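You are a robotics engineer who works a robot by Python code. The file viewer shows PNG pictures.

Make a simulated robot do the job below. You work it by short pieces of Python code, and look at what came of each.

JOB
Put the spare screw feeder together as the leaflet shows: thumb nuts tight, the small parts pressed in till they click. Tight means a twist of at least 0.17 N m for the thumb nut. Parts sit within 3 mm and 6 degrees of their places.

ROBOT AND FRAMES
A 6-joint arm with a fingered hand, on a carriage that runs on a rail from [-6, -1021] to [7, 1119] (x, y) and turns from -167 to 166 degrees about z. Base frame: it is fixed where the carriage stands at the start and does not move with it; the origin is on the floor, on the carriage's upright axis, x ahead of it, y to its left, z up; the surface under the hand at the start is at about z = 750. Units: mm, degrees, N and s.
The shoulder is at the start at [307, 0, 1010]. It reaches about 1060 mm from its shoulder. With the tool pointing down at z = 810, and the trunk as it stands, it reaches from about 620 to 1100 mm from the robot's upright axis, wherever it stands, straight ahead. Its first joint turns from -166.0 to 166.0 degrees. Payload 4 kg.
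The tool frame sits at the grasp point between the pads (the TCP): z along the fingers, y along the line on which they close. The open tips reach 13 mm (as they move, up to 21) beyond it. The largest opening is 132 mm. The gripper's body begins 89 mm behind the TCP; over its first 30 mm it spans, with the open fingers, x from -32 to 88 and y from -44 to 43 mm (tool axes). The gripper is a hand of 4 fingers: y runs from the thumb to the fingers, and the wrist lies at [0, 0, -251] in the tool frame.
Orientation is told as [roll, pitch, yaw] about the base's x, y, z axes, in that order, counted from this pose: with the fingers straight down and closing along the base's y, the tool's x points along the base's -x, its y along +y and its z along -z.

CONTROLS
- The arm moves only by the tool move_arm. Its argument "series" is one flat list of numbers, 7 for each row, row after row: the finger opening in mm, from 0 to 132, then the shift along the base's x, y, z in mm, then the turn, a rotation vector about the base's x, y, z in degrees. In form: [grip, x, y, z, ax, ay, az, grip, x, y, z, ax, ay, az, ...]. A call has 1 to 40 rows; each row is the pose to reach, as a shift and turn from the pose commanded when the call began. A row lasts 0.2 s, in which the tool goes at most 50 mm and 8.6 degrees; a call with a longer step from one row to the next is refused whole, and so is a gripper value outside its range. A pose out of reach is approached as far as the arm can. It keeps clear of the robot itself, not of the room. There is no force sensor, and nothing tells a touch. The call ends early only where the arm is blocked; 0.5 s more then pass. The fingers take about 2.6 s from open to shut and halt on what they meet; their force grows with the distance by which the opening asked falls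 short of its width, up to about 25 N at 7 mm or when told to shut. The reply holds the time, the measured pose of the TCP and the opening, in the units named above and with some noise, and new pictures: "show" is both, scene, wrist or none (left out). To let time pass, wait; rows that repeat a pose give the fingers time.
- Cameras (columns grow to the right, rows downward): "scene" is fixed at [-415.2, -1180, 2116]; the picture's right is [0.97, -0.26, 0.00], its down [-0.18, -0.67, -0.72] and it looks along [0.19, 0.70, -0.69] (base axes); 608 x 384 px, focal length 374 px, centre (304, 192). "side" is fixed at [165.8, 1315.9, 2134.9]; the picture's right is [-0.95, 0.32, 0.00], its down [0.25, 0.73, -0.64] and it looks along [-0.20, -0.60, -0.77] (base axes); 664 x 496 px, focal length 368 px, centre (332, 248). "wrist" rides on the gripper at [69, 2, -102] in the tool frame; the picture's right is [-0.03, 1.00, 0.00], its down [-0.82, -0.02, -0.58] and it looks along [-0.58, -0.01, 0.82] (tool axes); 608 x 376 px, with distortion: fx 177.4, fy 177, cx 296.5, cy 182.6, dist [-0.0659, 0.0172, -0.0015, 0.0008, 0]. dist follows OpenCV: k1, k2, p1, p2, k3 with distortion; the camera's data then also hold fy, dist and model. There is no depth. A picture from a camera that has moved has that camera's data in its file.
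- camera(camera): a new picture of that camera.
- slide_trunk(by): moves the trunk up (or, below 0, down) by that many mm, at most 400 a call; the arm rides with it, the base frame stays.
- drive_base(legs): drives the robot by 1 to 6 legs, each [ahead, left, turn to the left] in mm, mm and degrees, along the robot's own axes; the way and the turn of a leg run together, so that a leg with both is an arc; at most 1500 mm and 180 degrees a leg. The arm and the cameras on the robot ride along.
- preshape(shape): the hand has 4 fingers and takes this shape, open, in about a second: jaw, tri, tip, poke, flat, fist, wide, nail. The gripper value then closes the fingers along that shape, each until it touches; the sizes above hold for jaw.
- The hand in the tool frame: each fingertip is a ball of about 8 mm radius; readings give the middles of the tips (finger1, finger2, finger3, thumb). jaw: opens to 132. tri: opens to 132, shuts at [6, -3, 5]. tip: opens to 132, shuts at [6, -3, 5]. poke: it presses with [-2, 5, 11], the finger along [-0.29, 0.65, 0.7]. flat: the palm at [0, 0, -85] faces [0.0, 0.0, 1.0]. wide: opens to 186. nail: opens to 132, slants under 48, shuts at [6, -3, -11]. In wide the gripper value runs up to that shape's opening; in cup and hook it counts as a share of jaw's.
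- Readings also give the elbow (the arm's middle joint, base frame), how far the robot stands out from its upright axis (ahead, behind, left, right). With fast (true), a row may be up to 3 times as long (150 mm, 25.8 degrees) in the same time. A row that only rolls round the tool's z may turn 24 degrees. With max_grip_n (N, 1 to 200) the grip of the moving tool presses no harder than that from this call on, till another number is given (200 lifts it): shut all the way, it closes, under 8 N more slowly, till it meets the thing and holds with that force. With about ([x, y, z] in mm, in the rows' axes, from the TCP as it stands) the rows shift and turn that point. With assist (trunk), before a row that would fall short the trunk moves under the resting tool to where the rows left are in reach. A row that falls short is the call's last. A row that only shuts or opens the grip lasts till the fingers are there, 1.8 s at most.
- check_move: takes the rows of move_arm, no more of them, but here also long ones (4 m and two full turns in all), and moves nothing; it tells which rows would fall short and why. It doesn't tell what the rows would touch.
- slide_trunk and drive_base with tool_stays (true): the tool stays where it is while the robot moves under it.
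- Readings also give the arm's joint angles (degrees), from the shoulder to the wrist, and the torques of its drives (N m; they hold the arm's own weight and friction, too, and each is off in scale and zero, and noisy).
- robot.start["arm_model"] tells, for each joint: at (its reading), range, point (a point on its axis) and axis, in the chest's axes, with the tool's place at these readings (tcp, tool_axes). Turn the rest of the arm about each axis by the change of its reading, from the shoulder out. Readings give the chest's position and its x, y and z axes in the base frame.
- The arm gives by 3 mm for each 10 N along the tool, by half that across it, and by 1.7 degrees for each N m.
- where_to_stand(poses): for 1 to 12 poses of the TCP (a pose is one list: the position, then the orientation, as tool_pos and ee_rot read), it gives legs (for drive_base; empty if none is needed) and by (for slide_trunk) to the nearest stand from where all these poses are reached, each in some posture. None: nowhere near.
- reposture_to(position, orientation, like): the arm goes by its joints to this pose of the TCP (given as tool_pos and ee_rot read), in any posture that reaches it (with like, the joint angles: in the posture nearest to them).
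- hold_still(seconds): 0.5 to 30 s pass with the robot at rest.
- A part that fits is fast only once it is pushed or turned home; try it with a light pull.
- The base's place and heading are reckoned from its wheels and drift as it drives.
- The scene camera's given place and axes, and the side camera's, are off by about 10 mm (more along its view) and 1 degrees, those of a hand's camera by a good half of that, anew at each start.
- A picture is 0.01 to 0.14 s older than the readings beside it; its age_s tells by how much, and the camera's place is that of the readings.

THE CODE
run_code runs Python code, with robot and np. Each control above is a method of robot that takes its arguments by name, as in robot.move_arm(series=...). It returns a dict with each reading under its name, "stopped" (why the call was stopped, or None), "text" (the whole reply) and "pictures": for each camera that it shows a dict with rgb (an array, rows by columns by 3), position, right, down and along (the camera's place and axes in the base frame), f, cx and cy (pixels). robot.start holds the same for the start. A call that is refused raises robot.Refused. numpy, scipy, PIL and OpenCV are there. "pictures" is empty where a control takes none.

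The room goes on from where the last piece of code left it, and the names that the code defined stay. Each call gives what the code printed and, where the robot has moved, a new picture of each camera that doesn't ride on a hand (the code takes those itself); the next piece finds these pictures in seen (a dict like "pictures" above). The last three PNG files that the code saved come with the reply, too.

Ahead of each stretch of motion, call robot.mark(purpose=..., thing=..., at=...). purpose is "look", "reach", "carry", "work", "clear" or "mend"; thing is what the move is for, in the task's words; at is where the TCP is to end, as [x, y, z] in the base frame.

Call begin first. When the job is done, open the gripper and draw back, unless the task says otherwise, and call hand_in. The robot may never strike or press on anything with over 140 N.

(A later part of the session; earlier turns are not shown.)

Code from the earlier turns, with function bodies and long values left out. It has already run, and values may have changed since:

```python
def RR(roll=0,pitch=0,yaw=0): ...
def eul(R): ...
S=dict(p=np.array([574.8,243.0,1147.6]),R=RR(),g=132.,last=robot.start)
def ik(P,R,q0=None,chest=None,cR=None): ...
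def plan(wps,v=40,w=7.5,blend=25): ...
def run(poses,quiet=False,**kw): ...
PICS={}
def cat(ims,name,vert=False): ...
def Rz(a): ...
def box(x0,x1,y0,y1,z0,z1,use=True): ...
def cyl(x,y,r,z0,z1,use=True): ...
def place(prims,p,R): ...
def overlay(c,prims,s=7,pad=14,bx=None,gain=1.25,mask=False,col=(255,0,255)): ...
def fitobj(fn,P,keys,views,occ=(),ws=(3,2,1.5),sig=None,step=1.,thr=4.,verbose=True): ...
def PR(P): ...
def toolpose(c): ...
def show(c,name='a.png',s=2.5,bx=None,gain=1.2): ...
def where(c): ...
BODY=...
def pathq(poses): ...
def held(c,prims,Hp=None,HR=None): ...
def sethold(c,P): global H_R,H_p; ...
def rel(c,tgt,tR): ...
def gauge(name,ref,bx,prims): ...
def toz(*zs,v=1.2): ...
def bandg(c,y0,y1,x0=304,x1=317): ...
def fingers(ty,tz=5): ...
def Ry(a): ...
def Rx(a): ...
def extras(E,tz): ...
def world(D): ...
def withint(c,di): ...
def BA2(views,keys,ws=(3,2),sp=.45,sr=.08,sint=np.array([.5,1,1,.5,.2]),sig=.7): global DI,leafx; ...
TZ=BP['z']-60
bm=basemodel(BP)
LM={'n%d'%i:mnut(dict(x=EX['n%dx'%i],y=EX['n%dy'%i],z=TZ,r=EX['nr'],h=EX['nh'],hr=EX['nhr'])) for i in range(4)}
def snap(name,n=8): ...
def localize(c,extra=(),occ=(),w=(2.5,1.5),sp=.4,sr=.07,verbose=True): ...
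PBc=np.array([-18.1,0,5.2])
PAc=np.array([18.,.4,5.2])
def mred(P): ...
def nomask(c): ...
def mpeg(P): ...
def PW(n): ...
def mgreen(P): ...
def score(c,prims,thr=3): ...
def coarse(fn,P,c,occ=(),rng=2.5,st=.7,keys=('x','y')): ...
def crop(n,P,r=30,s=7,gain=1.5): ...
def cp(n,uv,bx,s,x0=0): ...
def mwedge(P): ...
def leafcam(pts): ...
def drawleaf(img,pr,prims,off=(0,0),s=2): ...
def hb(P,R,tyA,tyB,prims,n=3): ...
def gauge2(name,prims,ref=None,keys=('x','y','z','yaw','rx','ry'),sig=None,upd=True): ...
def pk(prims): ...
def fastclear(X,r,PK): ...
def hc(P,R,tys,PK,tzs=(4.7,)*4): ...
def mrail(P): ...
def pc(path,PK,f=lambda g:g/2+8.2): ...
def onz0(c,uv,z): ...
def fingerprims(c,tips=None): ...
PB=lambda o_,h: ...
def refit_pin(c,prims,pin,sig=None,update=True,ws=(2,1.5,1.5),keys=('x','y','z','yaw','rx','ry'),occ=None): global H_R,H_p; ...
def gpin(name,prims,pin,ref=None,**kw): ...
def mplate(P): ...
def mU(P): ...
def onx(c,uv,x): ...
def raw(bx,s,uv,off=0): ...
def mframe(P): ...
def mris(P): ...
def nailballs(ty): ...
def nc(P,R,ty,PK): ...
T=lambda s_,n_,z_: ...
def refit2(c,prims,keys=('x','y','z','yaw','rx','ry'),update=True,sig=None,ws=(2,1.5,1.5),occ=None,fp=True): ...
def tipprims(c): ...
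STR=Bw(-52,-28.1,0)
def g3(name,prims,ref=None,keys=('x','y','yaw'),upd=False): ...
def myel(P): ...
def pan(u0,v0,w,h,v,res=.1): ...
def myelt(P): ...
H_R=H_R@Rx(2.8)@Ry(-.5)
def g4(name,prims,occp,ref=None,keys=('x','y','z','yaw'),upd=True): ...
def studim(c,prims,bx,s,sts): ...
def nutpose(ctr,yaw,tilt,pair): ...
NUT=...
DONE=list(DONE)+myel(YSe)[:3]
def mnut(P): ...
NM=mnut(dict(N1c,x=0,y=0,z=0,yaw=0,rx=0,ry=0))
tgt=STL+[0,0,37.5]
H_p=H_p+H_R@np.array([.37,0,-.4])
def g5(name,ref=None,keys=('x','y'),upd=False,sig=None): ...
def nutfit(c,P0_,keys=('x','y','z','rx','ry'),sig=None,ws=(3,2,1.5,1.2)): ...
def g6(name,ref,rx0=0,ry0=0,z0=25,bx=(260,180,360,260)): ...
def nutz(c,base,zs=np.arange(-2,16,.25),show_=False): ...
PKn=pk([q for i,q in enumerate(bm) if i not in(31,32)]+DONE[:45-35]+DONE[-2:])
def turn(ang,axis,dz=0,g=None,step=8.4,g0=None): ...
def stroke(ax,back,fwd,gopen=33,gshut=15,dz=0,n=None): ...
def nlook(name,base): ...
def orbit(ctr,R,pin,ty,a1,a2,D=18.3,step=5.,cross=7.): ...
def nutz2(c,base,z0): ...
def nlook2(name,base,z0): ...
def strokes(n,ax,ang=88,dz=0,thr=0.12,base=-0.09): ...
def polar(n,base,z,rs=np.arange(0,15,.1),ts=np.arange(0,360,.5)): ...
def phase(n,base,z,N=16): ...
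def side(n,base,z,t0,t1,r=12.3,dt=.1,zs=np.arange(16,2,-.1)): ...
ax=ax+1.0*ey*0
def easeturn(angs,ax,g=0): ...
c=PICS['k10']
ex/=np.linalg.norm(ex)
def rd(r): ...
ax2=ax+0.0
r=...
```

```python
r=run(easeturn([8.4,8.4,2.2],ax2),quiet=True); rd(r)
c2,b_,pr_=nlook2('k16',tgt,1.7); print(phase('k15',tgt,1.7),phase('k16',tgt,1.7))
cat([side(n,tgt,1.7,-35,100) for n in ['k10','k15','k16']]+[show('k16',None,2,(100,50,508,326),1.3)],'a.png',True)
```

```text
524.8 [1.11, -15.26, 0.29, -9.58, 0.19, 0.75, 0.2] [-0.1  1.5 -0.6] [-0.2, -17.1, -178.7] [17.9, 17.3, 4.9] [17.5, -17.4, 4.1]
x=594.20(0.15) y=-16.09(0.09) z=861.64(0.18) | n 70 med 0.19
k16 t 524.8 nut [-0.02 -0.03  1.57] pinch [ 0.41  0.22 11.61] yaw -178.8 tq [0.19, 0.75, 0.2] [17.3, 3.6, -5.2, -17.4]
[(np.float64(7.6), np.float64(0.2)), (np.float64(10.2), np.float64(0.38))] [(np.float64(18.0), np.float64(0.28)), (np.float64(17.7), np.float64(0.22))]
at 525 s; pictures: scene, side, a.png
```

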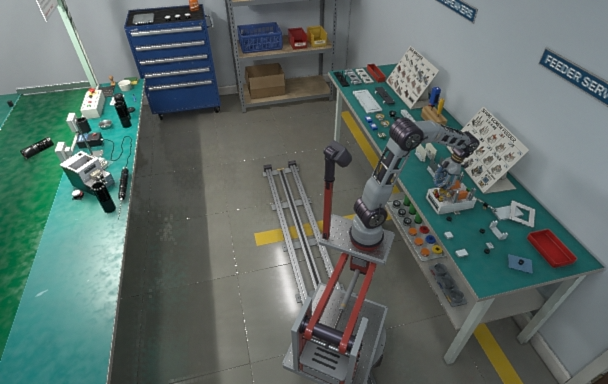

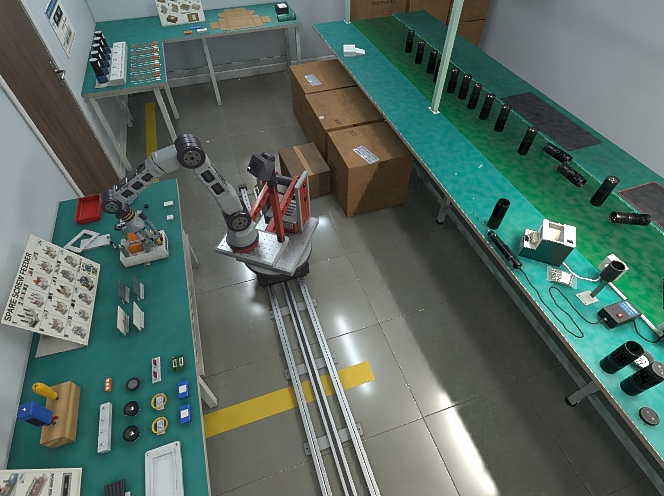

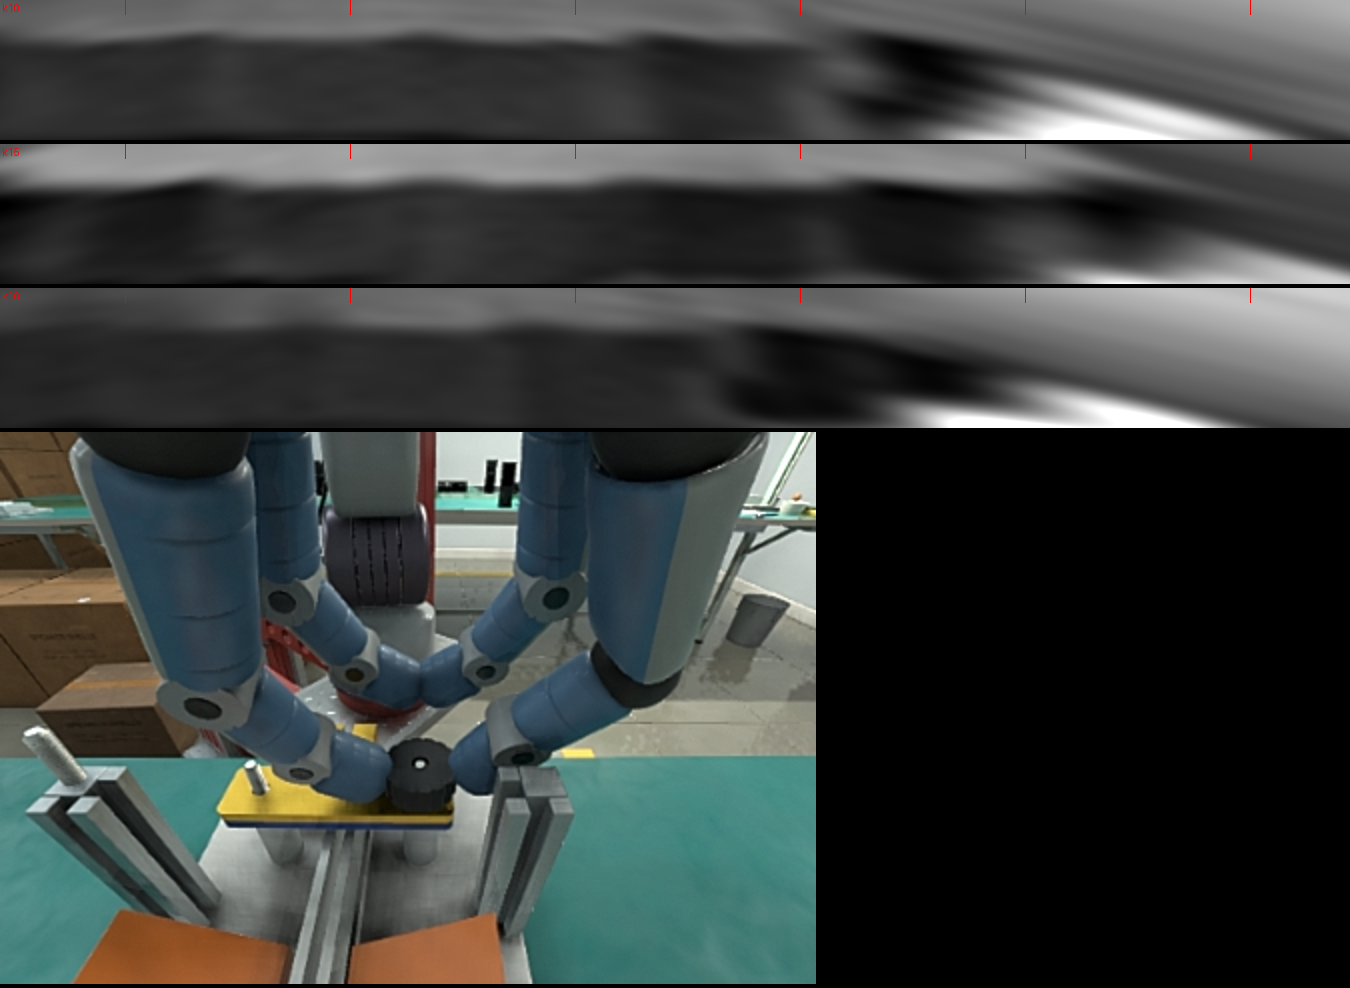

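```python
rd(robot.hold_still(seconds=0.5))
print(LM.keys(), len(DONE), [type(x) for x in (NM,PKn)])
```

```text
525.3 [1.09, -15.48, 0.53, -9.74, 0.08, 0.74, 0.19] [-0.2  1.5 -0.6] [-0.2, -17.2, -178.6] [17.9, 17.3, 4.9] [17.5, -17.4, 4.1]
dict_keys(['n0', 'n2', 'n3', 'w1', 'w2', 'U', 'ris', 'fr']) 14 [<class 'list'>, <class 'list'>]
at 525 s; pictures: scene, side
```

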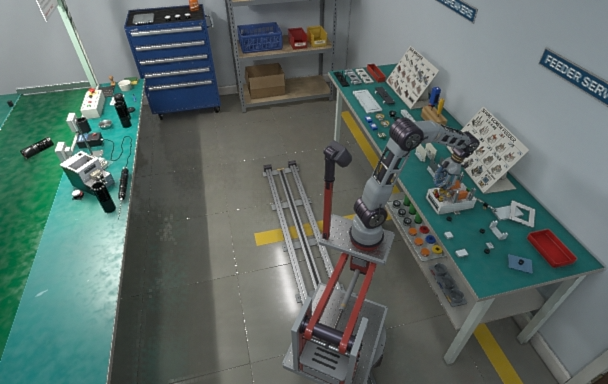

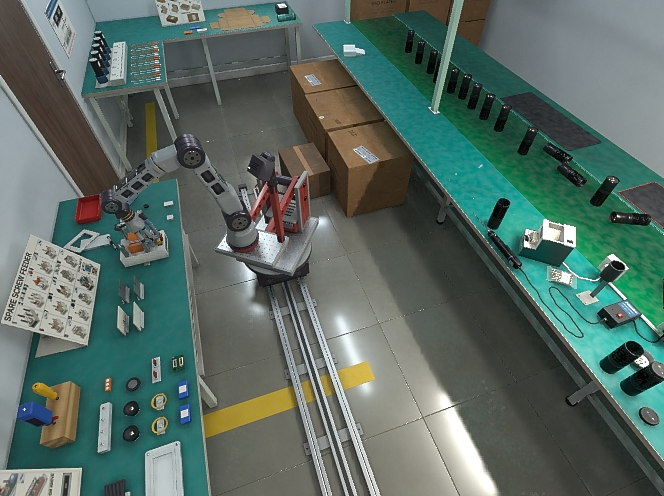

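```python
NL=place(NM,tgt+[0,0,1.7],np.eye(3)); DONE+=NL
print(BODY.shape, BODY.min(0),BODY.max(0))
env=bm+DONE+sum([v for k,v in LM.items() if k!='n2'],[])+[box(662,698,-363,-327,TZ,TZ+12)]
PKe=pk(env); n2=np.array([NUT['n2']['x'],NUT['n2']['y'],TZ])
for yaw in(-130,-110,-90,-70,-50,-30,-2):
    P,R=nutpose(n2+[0,0,10.5],yaw,18,'B'); print(yaw,hc(P,R,26.2,PKe),ik(P,R))
tg2=STR+[0,0,37.5]; PKs=pk(bm+DONE)
for tilt in(15,18,22,26):
    print('tilt',tilt)
    for yaw in(20,10,5,0,-20,-45,-70,-88,-95,-100,-110):
        P,R=nutpose(tg2+[0,0,11.2],yaw,tilt,'B'); B=[q for q in bm+DONE]; print('  ',yaw,hc(P,R,24,PKs),hc(P,R,[5,18,18,5],PKs))
```

```text
(18, 4) [ -15.  -25. -260.   19.] [  70.   25. -108.   45.]
-130 (15.8, 57, [18.0, 26.0, 5.0]) (array([ 80.2 ,  22.37,   0.  , 105.2 ,  22.94,  50.84,  -2.2 ]), np.float64(0.0))
-110 (19.0, 57, [18.0, 26.0, 5.0]) (array([ 80.29,  24.86,   0.  , 101.12,  21.08,  58.37, -19.76]), np.float64(0.0))
-90 (18.3, 57, [-18.0, 34.0, -5.0]) (array([ 79.61,  27.28,   0.  ,  97.08,  17.63,  65.17, -36.04]), np.float64(0.0))
-70 (19.0, 57, [-18.0, 34.0, -5.0]) (array([ 78.33,  29.36,   0.  ,  93.53,  13.16,  70.73, -51.82]), np.float64(0.0))
-50 (22.7, 57, [-18.0, 37.0, -9.0]) (array([ 76.6 ,  30.87,   0.  ,  90.93,   8.02,  74.65, -67.48]), np.float64(0.0))
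-30 (19.7, 65, [-18.0, -43.0, -15.0]) (array([ 74.61,  31.64,   0.  ,  89.58,   2.47,  76.63, -83.2 ]), np.float64(0.0))
-2 (17.6, 65, [-18.0, -43.0, -15.0]) (array([  71.75,   31.32,    0.  ,   90.13,   -5.45,   75.83, -105.24]), np.float64(0.0))
tilt 15
   20 (-6.6, 5, [-18.0, -41.0, -15.0]) (-7.2, 9, [-18.0, -40.0, -30.0])
   10 (-0.4, 5, [-18.0, -42.0, -21.0]) (-1.9, 5, [-18.0, -37.0, -19.0])
   5 (2.4, 48, [-18.0, 24.0, 5.0]) (1.2, 5, [-18.0, -37.0, -19.0])
   0 (3.8, 46, [-18.0, 24.0, 5.0]) (3.8, 46, [-18.0, 18.0, 5.0])
   -20 (3.8, 46, [-18.0, 24.0, 5.0]) (3.8, 46, [-18.0, 18.0, 5.0])
   -45 (-0.2, 49, [18.0, 24.0, 5.0]) (3.9, 46, [-18.0, -18.0, 5.0])
   -70 (0.9, 49, [18.0, 24.0, 5.0]) (4.5, 49, [18.0, 5.0, 5.0])
   -88 (6.1, 47, [18.0, -24.0, 5.0]) (3.3, 49, [18.0, 5.0, 5.0])
   -95 (3.0, 8, [-18.0, 42.0, -21.0]) (1.5, 8, [-18.0, 37.0, -19.0])
   -100 (-0.2, 8, [-18.0, 42.0, -21.0]) (-1.6, 8, [-18.0, 37.0, -19.0])
   -110 (-6.4, 8, [-18.0, 41.0, -15.0]) (-7.0, 8, [-18.0, 37.0, -19.0])
tilt 18
   20 (-7.1, 5, [-18.0, -41.0, -15.0]) (-8.3, 9, [-18.0, -40.0, -30.0])
   10 (-1.5, 5, [-18.0, -42.0, -21.0]) (-3.1, 5, [-18.0, -37.0, -19.0])
   5 (1.6, 5, [-18.0, -42.0, -21.0]) (0.0, 5, [-18.0, -37.0, -19.0])
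   0 (3.8, 46, [-18.0, 24.0, 5.0]) (3.2, 5, [-18.0, -37.0, -19.0])
   -20 (3.8, 46, [-18.0, 24.0, 5.0]) (3.8, 46, [-18.0, 18.0, 5.0])
   -45 (1.5, 49, [18.0, 24.0, 5.0]) (3.9, 46, [-18.0, -18.0, 5.0])
   -70 (2.7, 49, [18.0, 24.0, 5.0]) (5.1, 46, [-18.0, -18.0, 5.0])
   -88 (6.6, 8, [-18.0, 42.0, -21.0]) (4.8, 49, [18.0, 5.0, 5.0])
   -95 (1.9, 8, [-18.0, 42.0, -21.0]) (0.3, 8, [-18.0, 37.0, -19.0])
   -100 (-1.3, 8, [-18.0, 42.0, -21.0]) (-2.9, 8, [-18.0, 37.0, -19.0])
   -110 (-6.9, 8, [-18.0, 41.0, -15.0]) (-7.8, 8, [-18.0, 37.0, -19.0])
tilt 22
   20 (-8.1, 5, [-18.0, -38.0, -11.0]) (-9.3, 9, [-18.0, -38.0, -25.0])
   10 (-2.9, 5, [-18.0, -42.0, -21.0]) (-4.8, 5, [-18.0, -37.0, -19.0])
   5 (0.1, 5, [-18.0, -42.0, -21.0]) (-1.6, 5, [-18.0, -37.0, -19.0])
   0 (3.4, 5, [-18.0, -42.0, -21.0]) (1.6, 5, [-18.0, -38.0, -25.0])
   -20 (3.8, 46, [-18.0, 24.0, 5.0]) (3.8, 46, [-18.0, 18.0, 5.0])
   -45 (3.7, 49, [18.0, 24.0, 5.0]) (3.9, 46, [-18.0, -18.0, 5.0])
   -70 (5.1, 49, [18.0, 24.0, 5.0]) (5.1, 46, [-18.0, -18.0, 5.0])
   -88 (5.1, 8, [-18.0, 42.0, -21.0]) (3.0, 8, [-18.0, 38.0, -25.0])
   -95 (0.4, 8, [-18.0, 42.0, -21.0]) (-1.3, 8, [-18.0, 37.0, -19.0])
   -100 (-2.6, 8, [-18.0, 42.0, -21.0]) (-4.5, 8, [-18.0, 37.0, -19.0])
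   -110 (-7.8, 8, [-18.0, 38.0, -11.0]) (-8.5, 8, [-18.0, 37.0, -19.0])
tilt 26
   20 (-9.1, 5, [-18.0, -38.0, -11.0]) (-10.0, 9, [-18.0, -38.0, -25.0])
   10 (-4.0, 5, [-18.0, -42.0, -21.0]) (-6.4, 5, [-18.0, -37.0, -19.0])
   5 (-1.2, 5, [-18.0, -42.0, -21.0]) (-3.2, 5, [-18.0, -37.0, -19.0])
   0 (2.0, 5, [-18.0, -42.0, -21.0]) (-0.3, 5, [-18.0, -38.0, -25.0])
   -20 (3.8, 46, [-18.0, 24.0, 5.0]) (3.8, 46, [-18.0, 18.0, 5.0])
   -45 (5.2, 46, [-18.0, 24.0, 5.0]) (3.9, 46, [-18.0, -18.0, 5.0])
   -70 (7.6, 49, [18.0, 24.0, 5.0]) (5.1, 46, [-18.0, -18.0, 5.0])
   -88 (3.7, 8, [-18.0, 42.0, -21.0]) (1.1, 8, [-18.0, 38.0, -25.0])
   -95 (-0.9, 8, [-18.0, 42.0, -21.0]) (-2.9, 8, [-18.0, 37.0, -19.0])
   -100 (-3.8, 8, [-18.0, 42.0, -21.0]) (-6.1, 8, [-18.0, 37.0, -19.0])
   -110 (-8.8, 8, [-18.0, 38.0, -11.0]) (-9.1, 8, [-18.0, 37.0, -19.0])
at 525 s; pictures: none, as the robot has not moved
```

```python
PAIR='B'; TILT=21
Pg,Rg=nutpose(n2+[0,0,10.0],-60,TILT,'B'); Ph=Pg+[0,0,26]
p0=S['p'].copy(); R0_=S['R']
Rm=RR(0,-5,-150); Rm2=RR(0,14,-90)
path1=[(p0,R0_,31)]+plan([(p0+[0,0,12],R0_,31,7),(p0+[-3,0,52],R0_,32,20)])
sv=dict(S); S['p'],S['R'],S['g']=path1[-1]
path2=plan([([590,-75,935],Rm,34,35),([655,-205,905],Rm2,36,35),(Ph+[0,0,22],Rg,36,30),(Ph,Rg,36,11)])
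S.update(sv)
PKall=pk(env+LM['n2'])
print([hc(P,R,g/2+8.2,PKall)[0] for P,R,g in path1+path2]); print(pathq(path1+path2)[::4])
robot.mark(purpose='clear',thing='thumb nut',at=[float(x) for x in path1[-1][0]])
run(path1,quiet=True,max_grip_n=16)
robot.mark(purpose='reach',thing='thumb nut',at=[float(x) for x in Pg])
r=run(path2)
c=snap('m1'); localize(c,occ=fingerprims(c)); where(c)
show(c,'a.png',2.2)
```

```text
[1.9, -5.3, 0.9, 9.1, 18.0, 31.8, 35.5, 36.0, 30.2, 27.3, 23.4, 22.9, 25.0, 17.5, 18.6, 29.0, 43.9, 61.1, 77.1, 82.3, 80.2, 59.2, 39.5, 29.4, 19.6]
[[ 46.02   9.37 107.17   1.89  80.43  94.89   0.  ]
 [ 46.     7.76 103.87   1.87  85.34  95.07   0.  ]
 [ 49.49   2.55 104.62  -2.04  81.18  71.97   0.  ]
 [ 60.08   2.25 105.45   2.09  73.64  32.52   0.  ]
 [ 71.39   8.73 100.35  10.35  73.99  -9.49   0.  ]
 [ 77.37  21.43  91.84  13.25  79.16 -44.77   0.  ]
 [ 78.22  30.29  88.28  11.82  79.27 -59.9    0.  ]]
t 532.8 pos [686.1, -250.4, 797.3] rot [-0.1, 21.1, -59.9] grip 34.5 | cmd [ 685.18 -251.39  797.21] [ -0.  21. -60.] | q [78.0, 30.5, 0.0, 88.1, 11.9, 79.4, -59.7] stopped: None
loc e [ 0.65 -0.4  -1.09 -0.01  0.02 -0.02] n 474 med 0.15
tool [ 686.02 -250.88  796.4 ] [ -0.13  21.16 -59.94] err [ 0.85  0.51 -0.82] [0.08 0.18 0.11]
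at 533 s; pictures: scene, side, a.png
```

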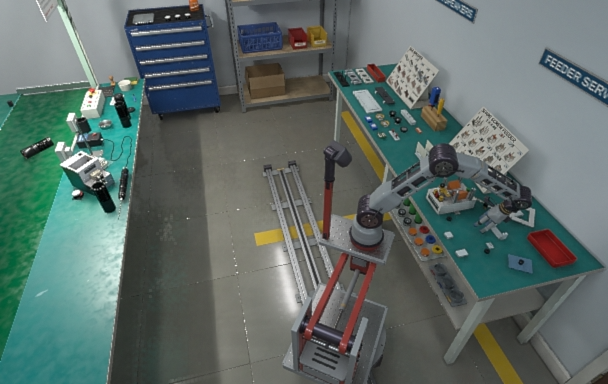

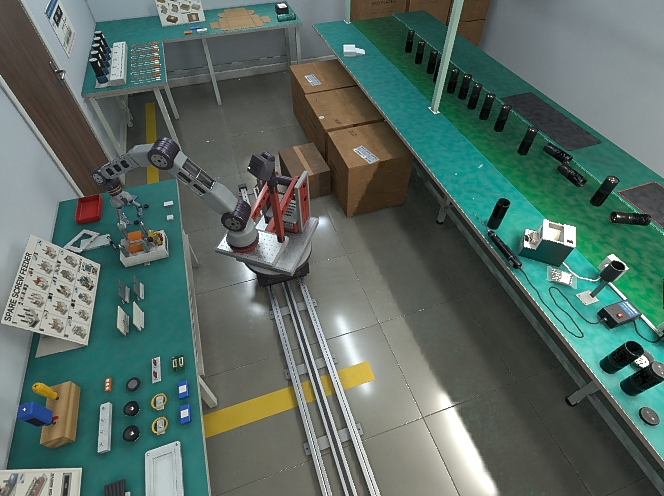

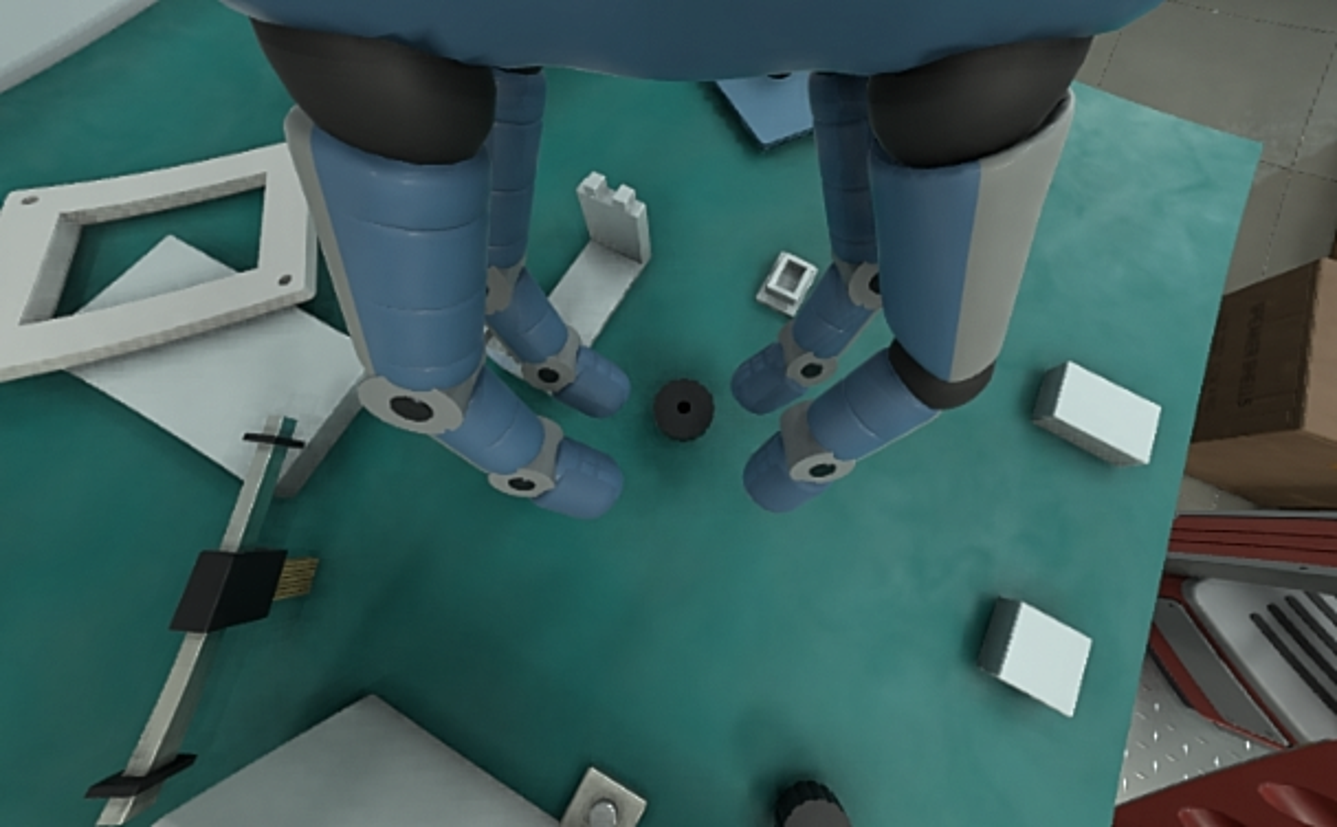

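```python
P=fitobj(lambda P:place(NM,*PR(P)),dict(x=n2[0],y=n2[1],z=TZ,yaw=0,rx=0,ry=0),['x','y'],[c],occ=fingerprims(c),ws=(2,1.5,1.2),step=.5)
n2=np.array([P['x'],P['y'],TZ]); p,R=toolpose(c); err=p-c['cmd'][0]
Pg,Rg=nutpose(n2+[0,0,10.0],-60,TILT,'B'); Pc=Pg-err*[.8,.8,.8]
path=plan([(Pc+[0,0,8],Rg,36,6),(Pc,Rg,36,4)]); print(pc(path,PKe))
run(path,quiet=True)
c=snap('m2'); LMn=LM.pop('n2'); localize(c,extra=place(NM,n2,np.eye(3)),occ=fingerprims(c)); p,R=where(c); print('pinch rel nut',p+R@PBc-n2,'tool axes',R.T@(p+R@PBc-n2-[0,0,10]),c['tips'])
crop(c,n2+[0,0,10],45,8,1.5).save('a.png')
```

```text
x=692.12(0.07) y=-264.02(0.07) | n 91 med 0.04
(21.1, 57, [-18.0, 37.0, -9.0])
loc e [ 0.28 -0.72 -0.56 -0.03 -0.   -0.01] n 469 med 0.11
tool [ 683.89 -250.19  771.18] [ -0.05  21.16 -59.93] err [-0.04  1.22 -0.69] [0.12 0.12 0.09]
pinch rel nut [-0.72  0.85  9.92] tool axes [ 0.99 -0.19  0.47] [[17.9, 26.5, 4.9], [-18.3, 24.0, 5.3], [-17.9, -26.5, 5.1], [18.1, -25.3, 6.4]]
 (264, 129, 354, 219)
at 534 s; pictures: scene, side, a.png
```

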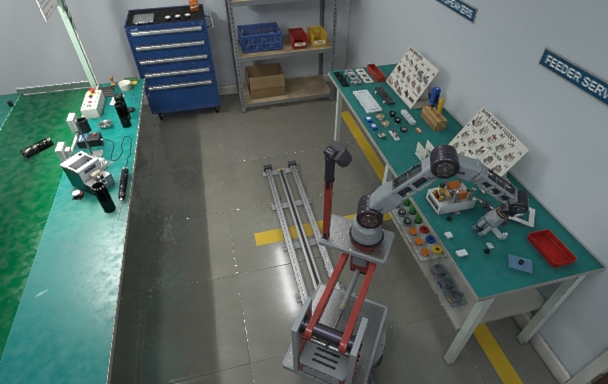

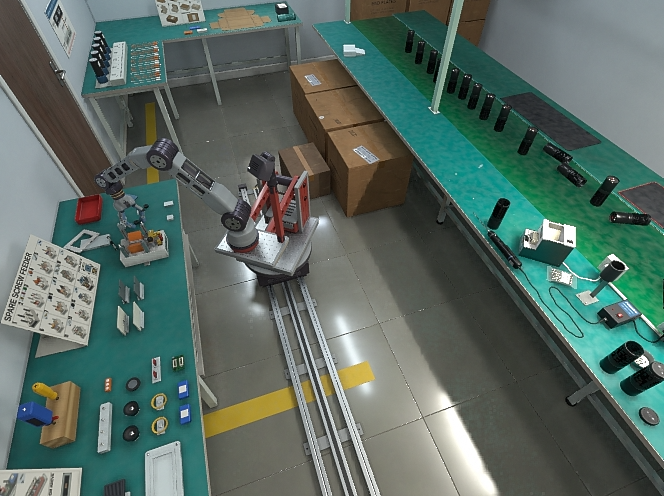

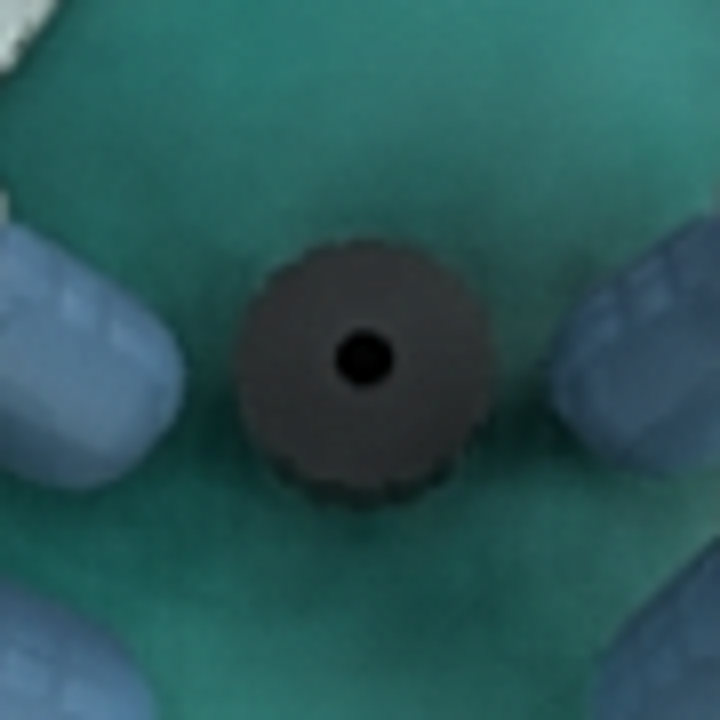

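```python
d=-(p+R@PBc-n2)*[.7,.7,0]; Pc=S['p']+d
run([(Pc,Rg,32),(Pc,Rg,15)],max_grip_n=10)
c=snap('m3'); localize(c,occ=fingerprims(c)+[cyl(n2[0],n2[1],15,TZ,TZ+14)]); p,R=where(c); print(c['tips'])
P,pr_,bt,R_=nutfit(c,dict(x=n2[0],y=n2[1],z=TZ+12.7,rx=0,ry=0,yaw=0),sig=dict(x=2,y=2,z=.3,rx=3,ry=3)); print(bt-n2,'pinch rel nut',p+R@PBc-bt)
overlay(c,pr_,s=8,pad=25).save('a.png')
```

```text
t 539.7 pos [685.1, -250.6, 770.3] rot [-0.1, 21.1, -60.1] grip 21.8 | cmd [ 684.43 -252.    771.87] [ -0.  21. -60.] | q [78.0, 31.8, 0.0, 90.1, 12.0, 76.1, -60.4] stopped: None
loc e [ 0.33 -0.09 -0.46 -0.01  0.04  0.07] n 498 med 0.13
tool [ 684.82 -250.52  770.07] [ -0.11  21.15 -59.96] err [ 0.39  1.48 -1.8 ] [0.07 0.16 0.08]
[[18.3, 6.3, 0.2], [-17.6, 17.2, 3.9], [-17.8, -18.7, 4.4], [17.6, -9.3, 1.0]]
x=692.54(0.12) y=-264.07(0.14) z=762.63(0.32) rx=-1.47(3.17) ry=-0.59(2.79) | n 59 med 0.08
[ 0.55 -0.37  0.06] pinch rel nut [-0.35  0.88  8.75]
at 541 s; pictures: scene, side, a.png
```

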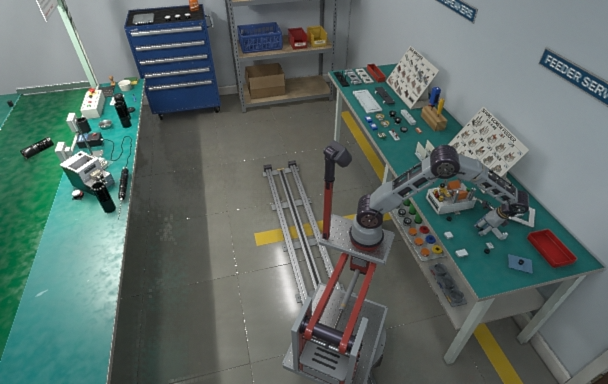

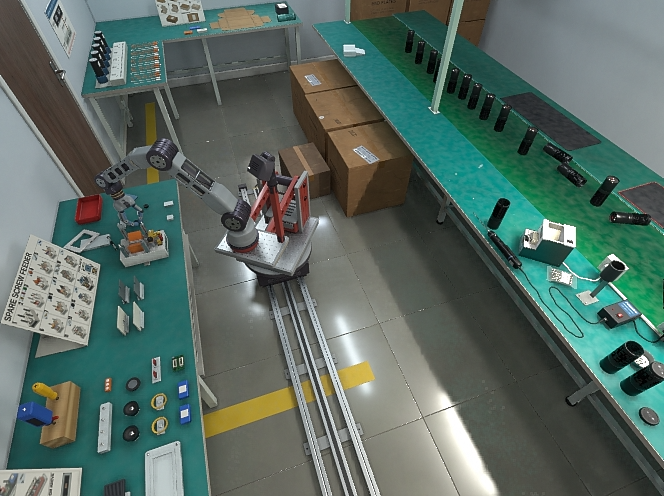

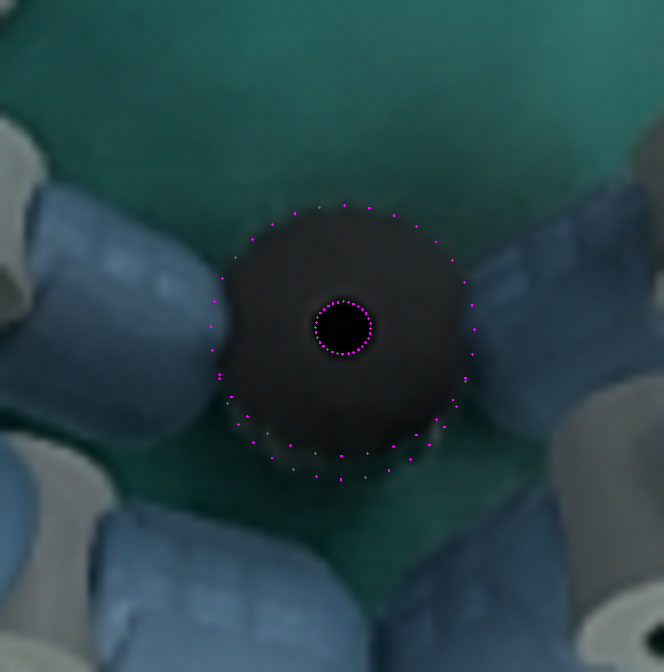

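```python
P,pr_,bt,R_=nutfit(c,dict(x=n2[0],y=n2[1],z=TZ+12.7,rx=0,ry=0,yaw=0),keys=('x','y'))
sethold(c,dict(x=bt[0],y=bt[1],z=TZ,yaw=0,rx=0,ry=0))
def nut_at(q,yaw,tilt=None):
    R=RR(0,TILT if tilt is None else tilt,yaw); return np.array(q,float)-R@H_p,R
def clear_held(path,PK,tys):
    out=[]
    for P,R,g in path:
        o=P+R@H_p; t=np.linspace(0,2*np.pi,12,endpoint=False); X=np.r_[o+np.c_[11*np.cos(t),11*np.sin(t),np.full(12,4)],[o+[0,0,1.5]]]
        out.append((hc(P,R,tys,PK)[0],round(float(fastclear(X,np.full(13,1.5),PK)[0]),1)))
    return out
top=STR+[0,0,50.9]
a=nut_at([bt[0],bt[1],TZ+20],-60); b=nut_at([640,-205,885],-40); c_=nut_at([592,-105,912],-10); d_=nut_at(top+[-1,-3,36],-3); e_=nut_at(top+[0,0,6],-3)
path=plan([(a[0],a[1],15,10),(b[0],b[1],15,32),(c_[0],c_[1],15,32),(d_[0],d_[1],15,16),(e_[0],e_[1],15,8)])
PKe=pk(bm+DONE+sum(LM.values(),[])); cl=clear_held(path,PKe,[6,18,18,6]); print(cl); print(pathq(path)[::4])
assert min(min(x) for x in cl)>2.5
robot.mark(purpose='carry',thing='thumb nut',at=[float(x) for x in nut_at(tg2+[0,0,5],-3)[0]])
run(path)
c=snap('m4'); localize(c,occ=fingerprims(c)+held(c,[cyl(0,0,13.5,0,13)])); p,R=where(c); print(c['tips'])
H0=(H_p.copy(),H_R.copy())
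P=refit_pin(c,NM,PBc,sig=dict(x=.4,y=.4,z=.3,rx=3,ry=3),keys=('x','y','z','rx','ry'),update=False); rel(c,top,np.eye(3))
cat([overlay(c,held(c,NM)+bm,s=5,bx=(250,110,370,250)),show(c,None,1.3)],'a.png')
```

```text
x=692.56(0.11) y=-264.09(0.10) | n 56 med 0.1
hold [-21.85  -0.07  13.21] [ 18.46 -10.5  -61.65]
[(31.7, 43.2), (42.8, 50.4), (71.3, 76.1), (81.9, 103.8), (72.0, 105.4), (62.5, 89.7), (45.5, 67.7), (32.8, 44.2), (15.3, 24.3), (23.5, 21.1), (26.4, 19.1), (20.3, 21.4), (16.7, 20.3), (13.3, 16.4), (11.1, 13.9), (8.5, 6.0)]
[[ 78.2   31.07  89.51  11.91  77.31 -60.31   0.  ]
 [ 74.15  21.19  90.8    8.31  87.39 -68.06   0.  ]
 [ 63.02  11.54  96.69   3.05  92.55 -81.91   0.  ]
 [ 53.52   9.55 101.37   0.66  90.07 -88.29   0.  ]]
t 544.4 pos [577.8, -70.5, 887.3] rot [-0.3, 21.2, -2.8] grip 21.8 | cmd [578.29 -71.37 886.93] [-0. 21. -3.] | q [52.8, 10.8, 0.0, 103.6, 0.6, 86.7, -87.8] stopped: None
loc e [ 0.23  0.13 -0.13 -0.   -0.02 -0.04] n 647 med 0.19
tool [578.35 -70.42 886.63] [-0.34 21.19 -2.87] err [ 0.07  0.96 -0.3 ] [-0.31  0.21  0.26]
[[18.3, 6.3, 0.2], [-17.6, 17.2, 3.9], [-17.8, -18.7, 4.4], [17.6, -9.3, 1.0]]
x=0.18(0.12) y=-0.07(0.15) z=0.02(0.29) rx=1.65(1.97) ry=-0.04(1.62) | n 69 med 0.17
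part rel target [-0.    0.92  5.65] rot [-0.17  0.16 57.18]
at 545 s; pictures: scene, side, a.png
```

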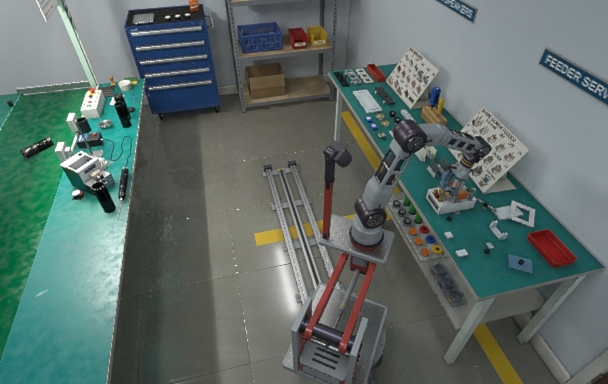

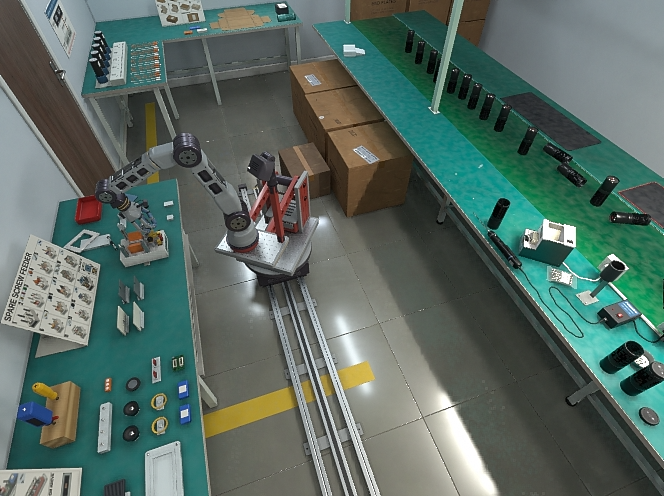

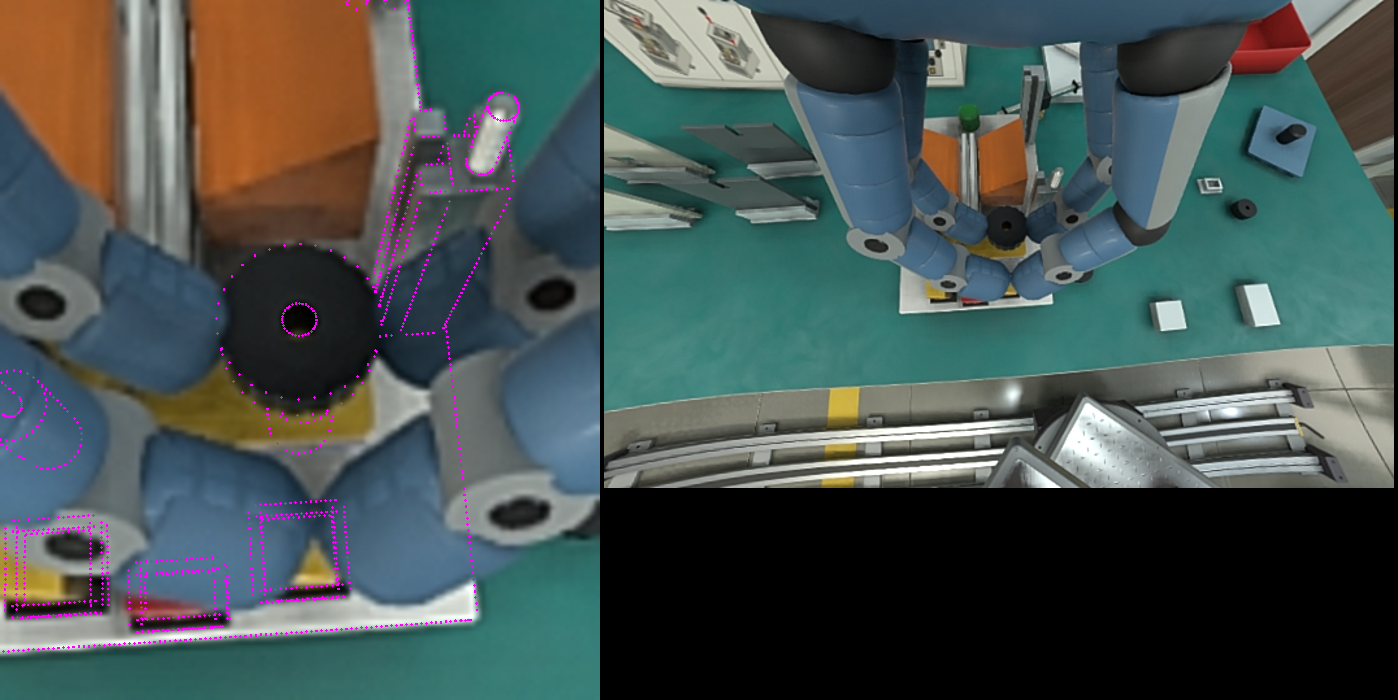

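```python
def nutcheck(name,top):
    c=snap(name); localize(c,occ=fingerprims(c)+held(c,[cyl(0,0,13.5,0,13)]),verbose=False); d,a=rel(c,top,np.eye(3))
    P=refit_pin(c,NM,PBc if PAIR=='B' else PAc,sig=dict(x=.4,y=.4,z=.3,rx=3,ry=3),keys=('x','y','z','rx','ry'),update=False); print(c['e'],c['tq'],[t[1] for t in c['tips']]); return c,d
run(plan([(S['p']+[0,-0.6,-4.2],None,15,1.5)]),quiet=True)
c,d=nutcheck('m5',top)
overlay(c,held(c,NM),s=7,pad=25).save('a.png')
```

```text
part rel target [-0.07 -0.05  1.24] rot [-0.16  0.11 57.16]
x=0.17(0.12) y=-0.09(0.15) z=0.03(0.29) rx=1.28(1.84) ry=0.19(1.61) | n 69 med 0.14
[-0.3  -0.12 -0.54 -0.05  0.07 -0.02] [0.83, -13.64, 0.34, -7.72, 0.02, 0.47, -0.13] [6.3, 17.2, -18.7, -9.3]
at 549 s; pictures: scene, side, a.png
```

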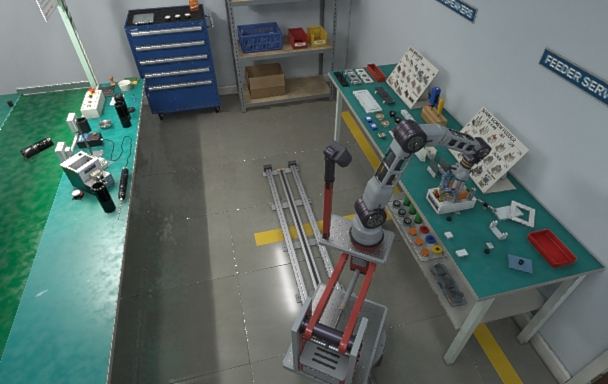

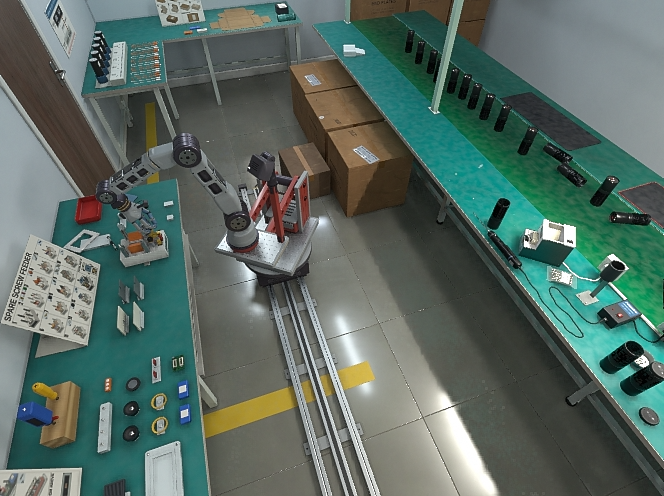

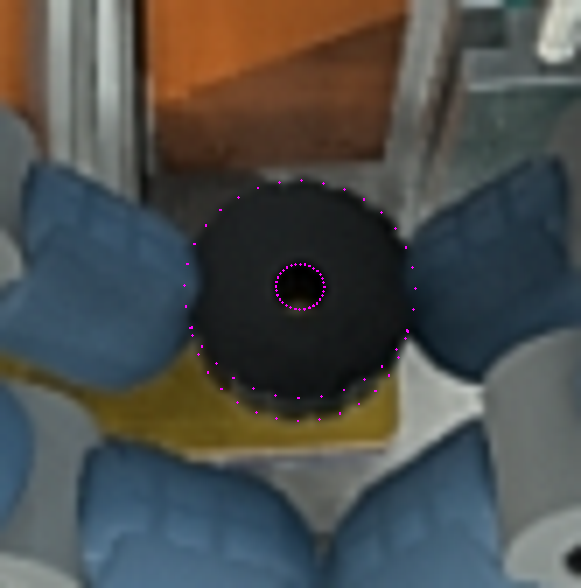

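```python
run(plan([(S['p']+[0,0,-9.8],None,15,1.2)]),quiet=True)
c,d=nutcheck('m6',tg2)
overlay(c,held(c,NM),s=7,pad=25).save('a.png')
```

```text
part rel target [0.46 0.21 4.  ] rot [-0.16  0.14 57.15]
x=-0.12(0.16) y=-0.16(0.16) z=0.03(0.29) rx=0.89(1.81) ry=-0.66(2.05) | n 51 med 0.09
[ 0.04  0.73  0.02 -0.04  0.05  0.05] [0.38, -14.21, 0.29, -7.82, 0.17, 0.85, -0.09] [6.3, 16.3, -18.7, -9.3]
at 554 s; pictures: scene, side, a.png
```

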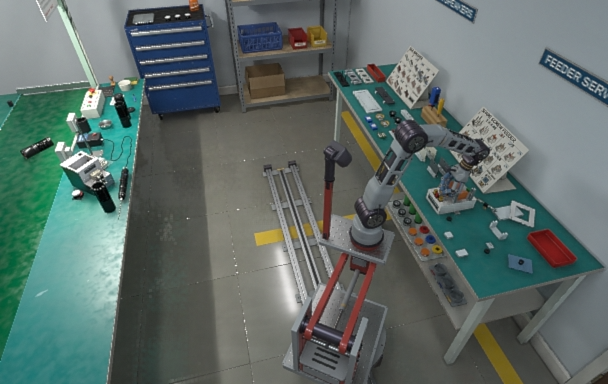

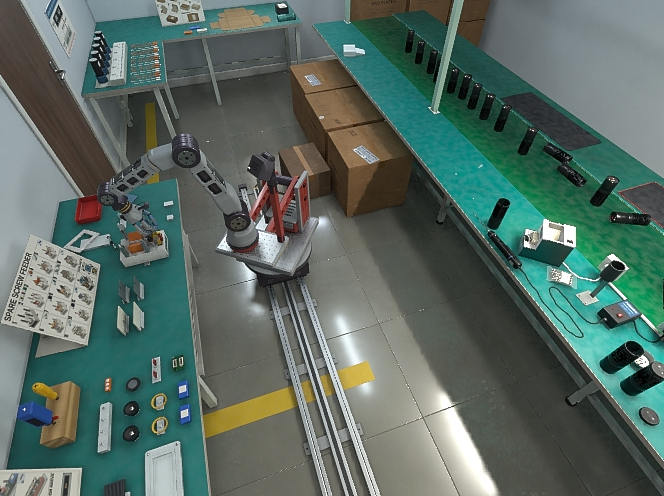

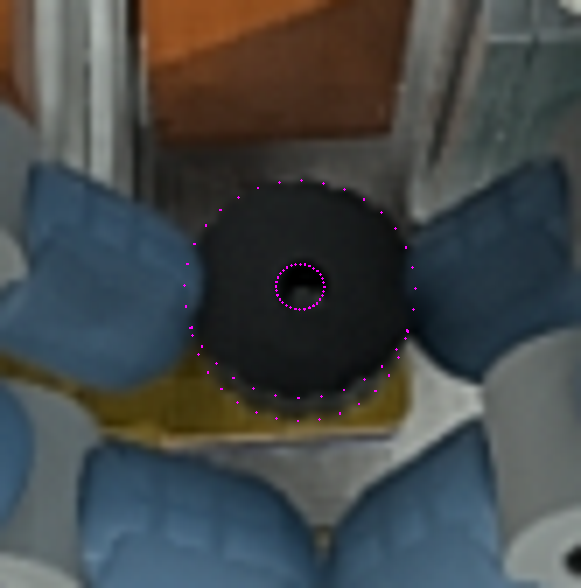

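```python
p,R=toolpose(c); errR=p-c['cmd'][0]; print(errR)
axR=tg2-errR*[1,1,0]; 
print('cmd nut axis',S['p']+S['R']@H_p-tg2,'ax',axR-tg2)
rows=[(S['p']+[-.2,0,-1.2],S['R'],15)]; sv=dict(S); S['p']=rows[0][0]; rows+=turn(-84,axR,-0.3,15); S.update(sv)
print(min(hc(P+errR,R,[6,18,18,6],PKs) for P,R,g in rows))
robot.mark(purpose='work',thing='thumb nut',at=[float(x) for x in rows[-1][0]])
run(rows,quiet=True)
c,d=nutcheck('m7',tg2); where(c)
b_,pr_=nutz2(c,tg2,3.5); print(b_, 'pinch', toolpose(c)[0]+toolpose(c)[1]@PBc-tg2)
cat([overlay(c,pr_,s=7,pad=25),show(c,None,1.3)],'a.png')
```

```text
[ 0.52  0.85 -1.35]
cmd nut axis [ 0.  -0.6  5.4] ax [-0.52 -0.85  0.  ]
(4.1, 46, [-18.0, 18.0, 5.0])
part rel target [0.04 0.26 3.78] rot [ -0.16   0.13 -27.26]
x=0.26(0.19) y=-0.54(0.20) z=0.10(0.34) rx=-1.20(2.25) ry=-0.49(2.35) | n 66 med 0.09
[ 0.41  0.11 -0.11  0.1   0.05  0.04] [-0.14, -10.96, 0.3, -7.68, 1.02, 0.5, -0.03] [6.3, 16.7, -18.7, -9.3]
tool [593.37 -56.36 871.32] [ -0.29  21.03 -87.29] err [ 0.43  1.41 -0.11] [ 0.02  0.27 -0.19]
x=594.00(0.08) y=-72.25(0.15) z=864.65(0.47) | n 58 med 0.09
[0.07 0.02 4.58] pinch [ 0.12  0.89 12.6 ]
at 558 s; pictures: scene, side, a.png
```

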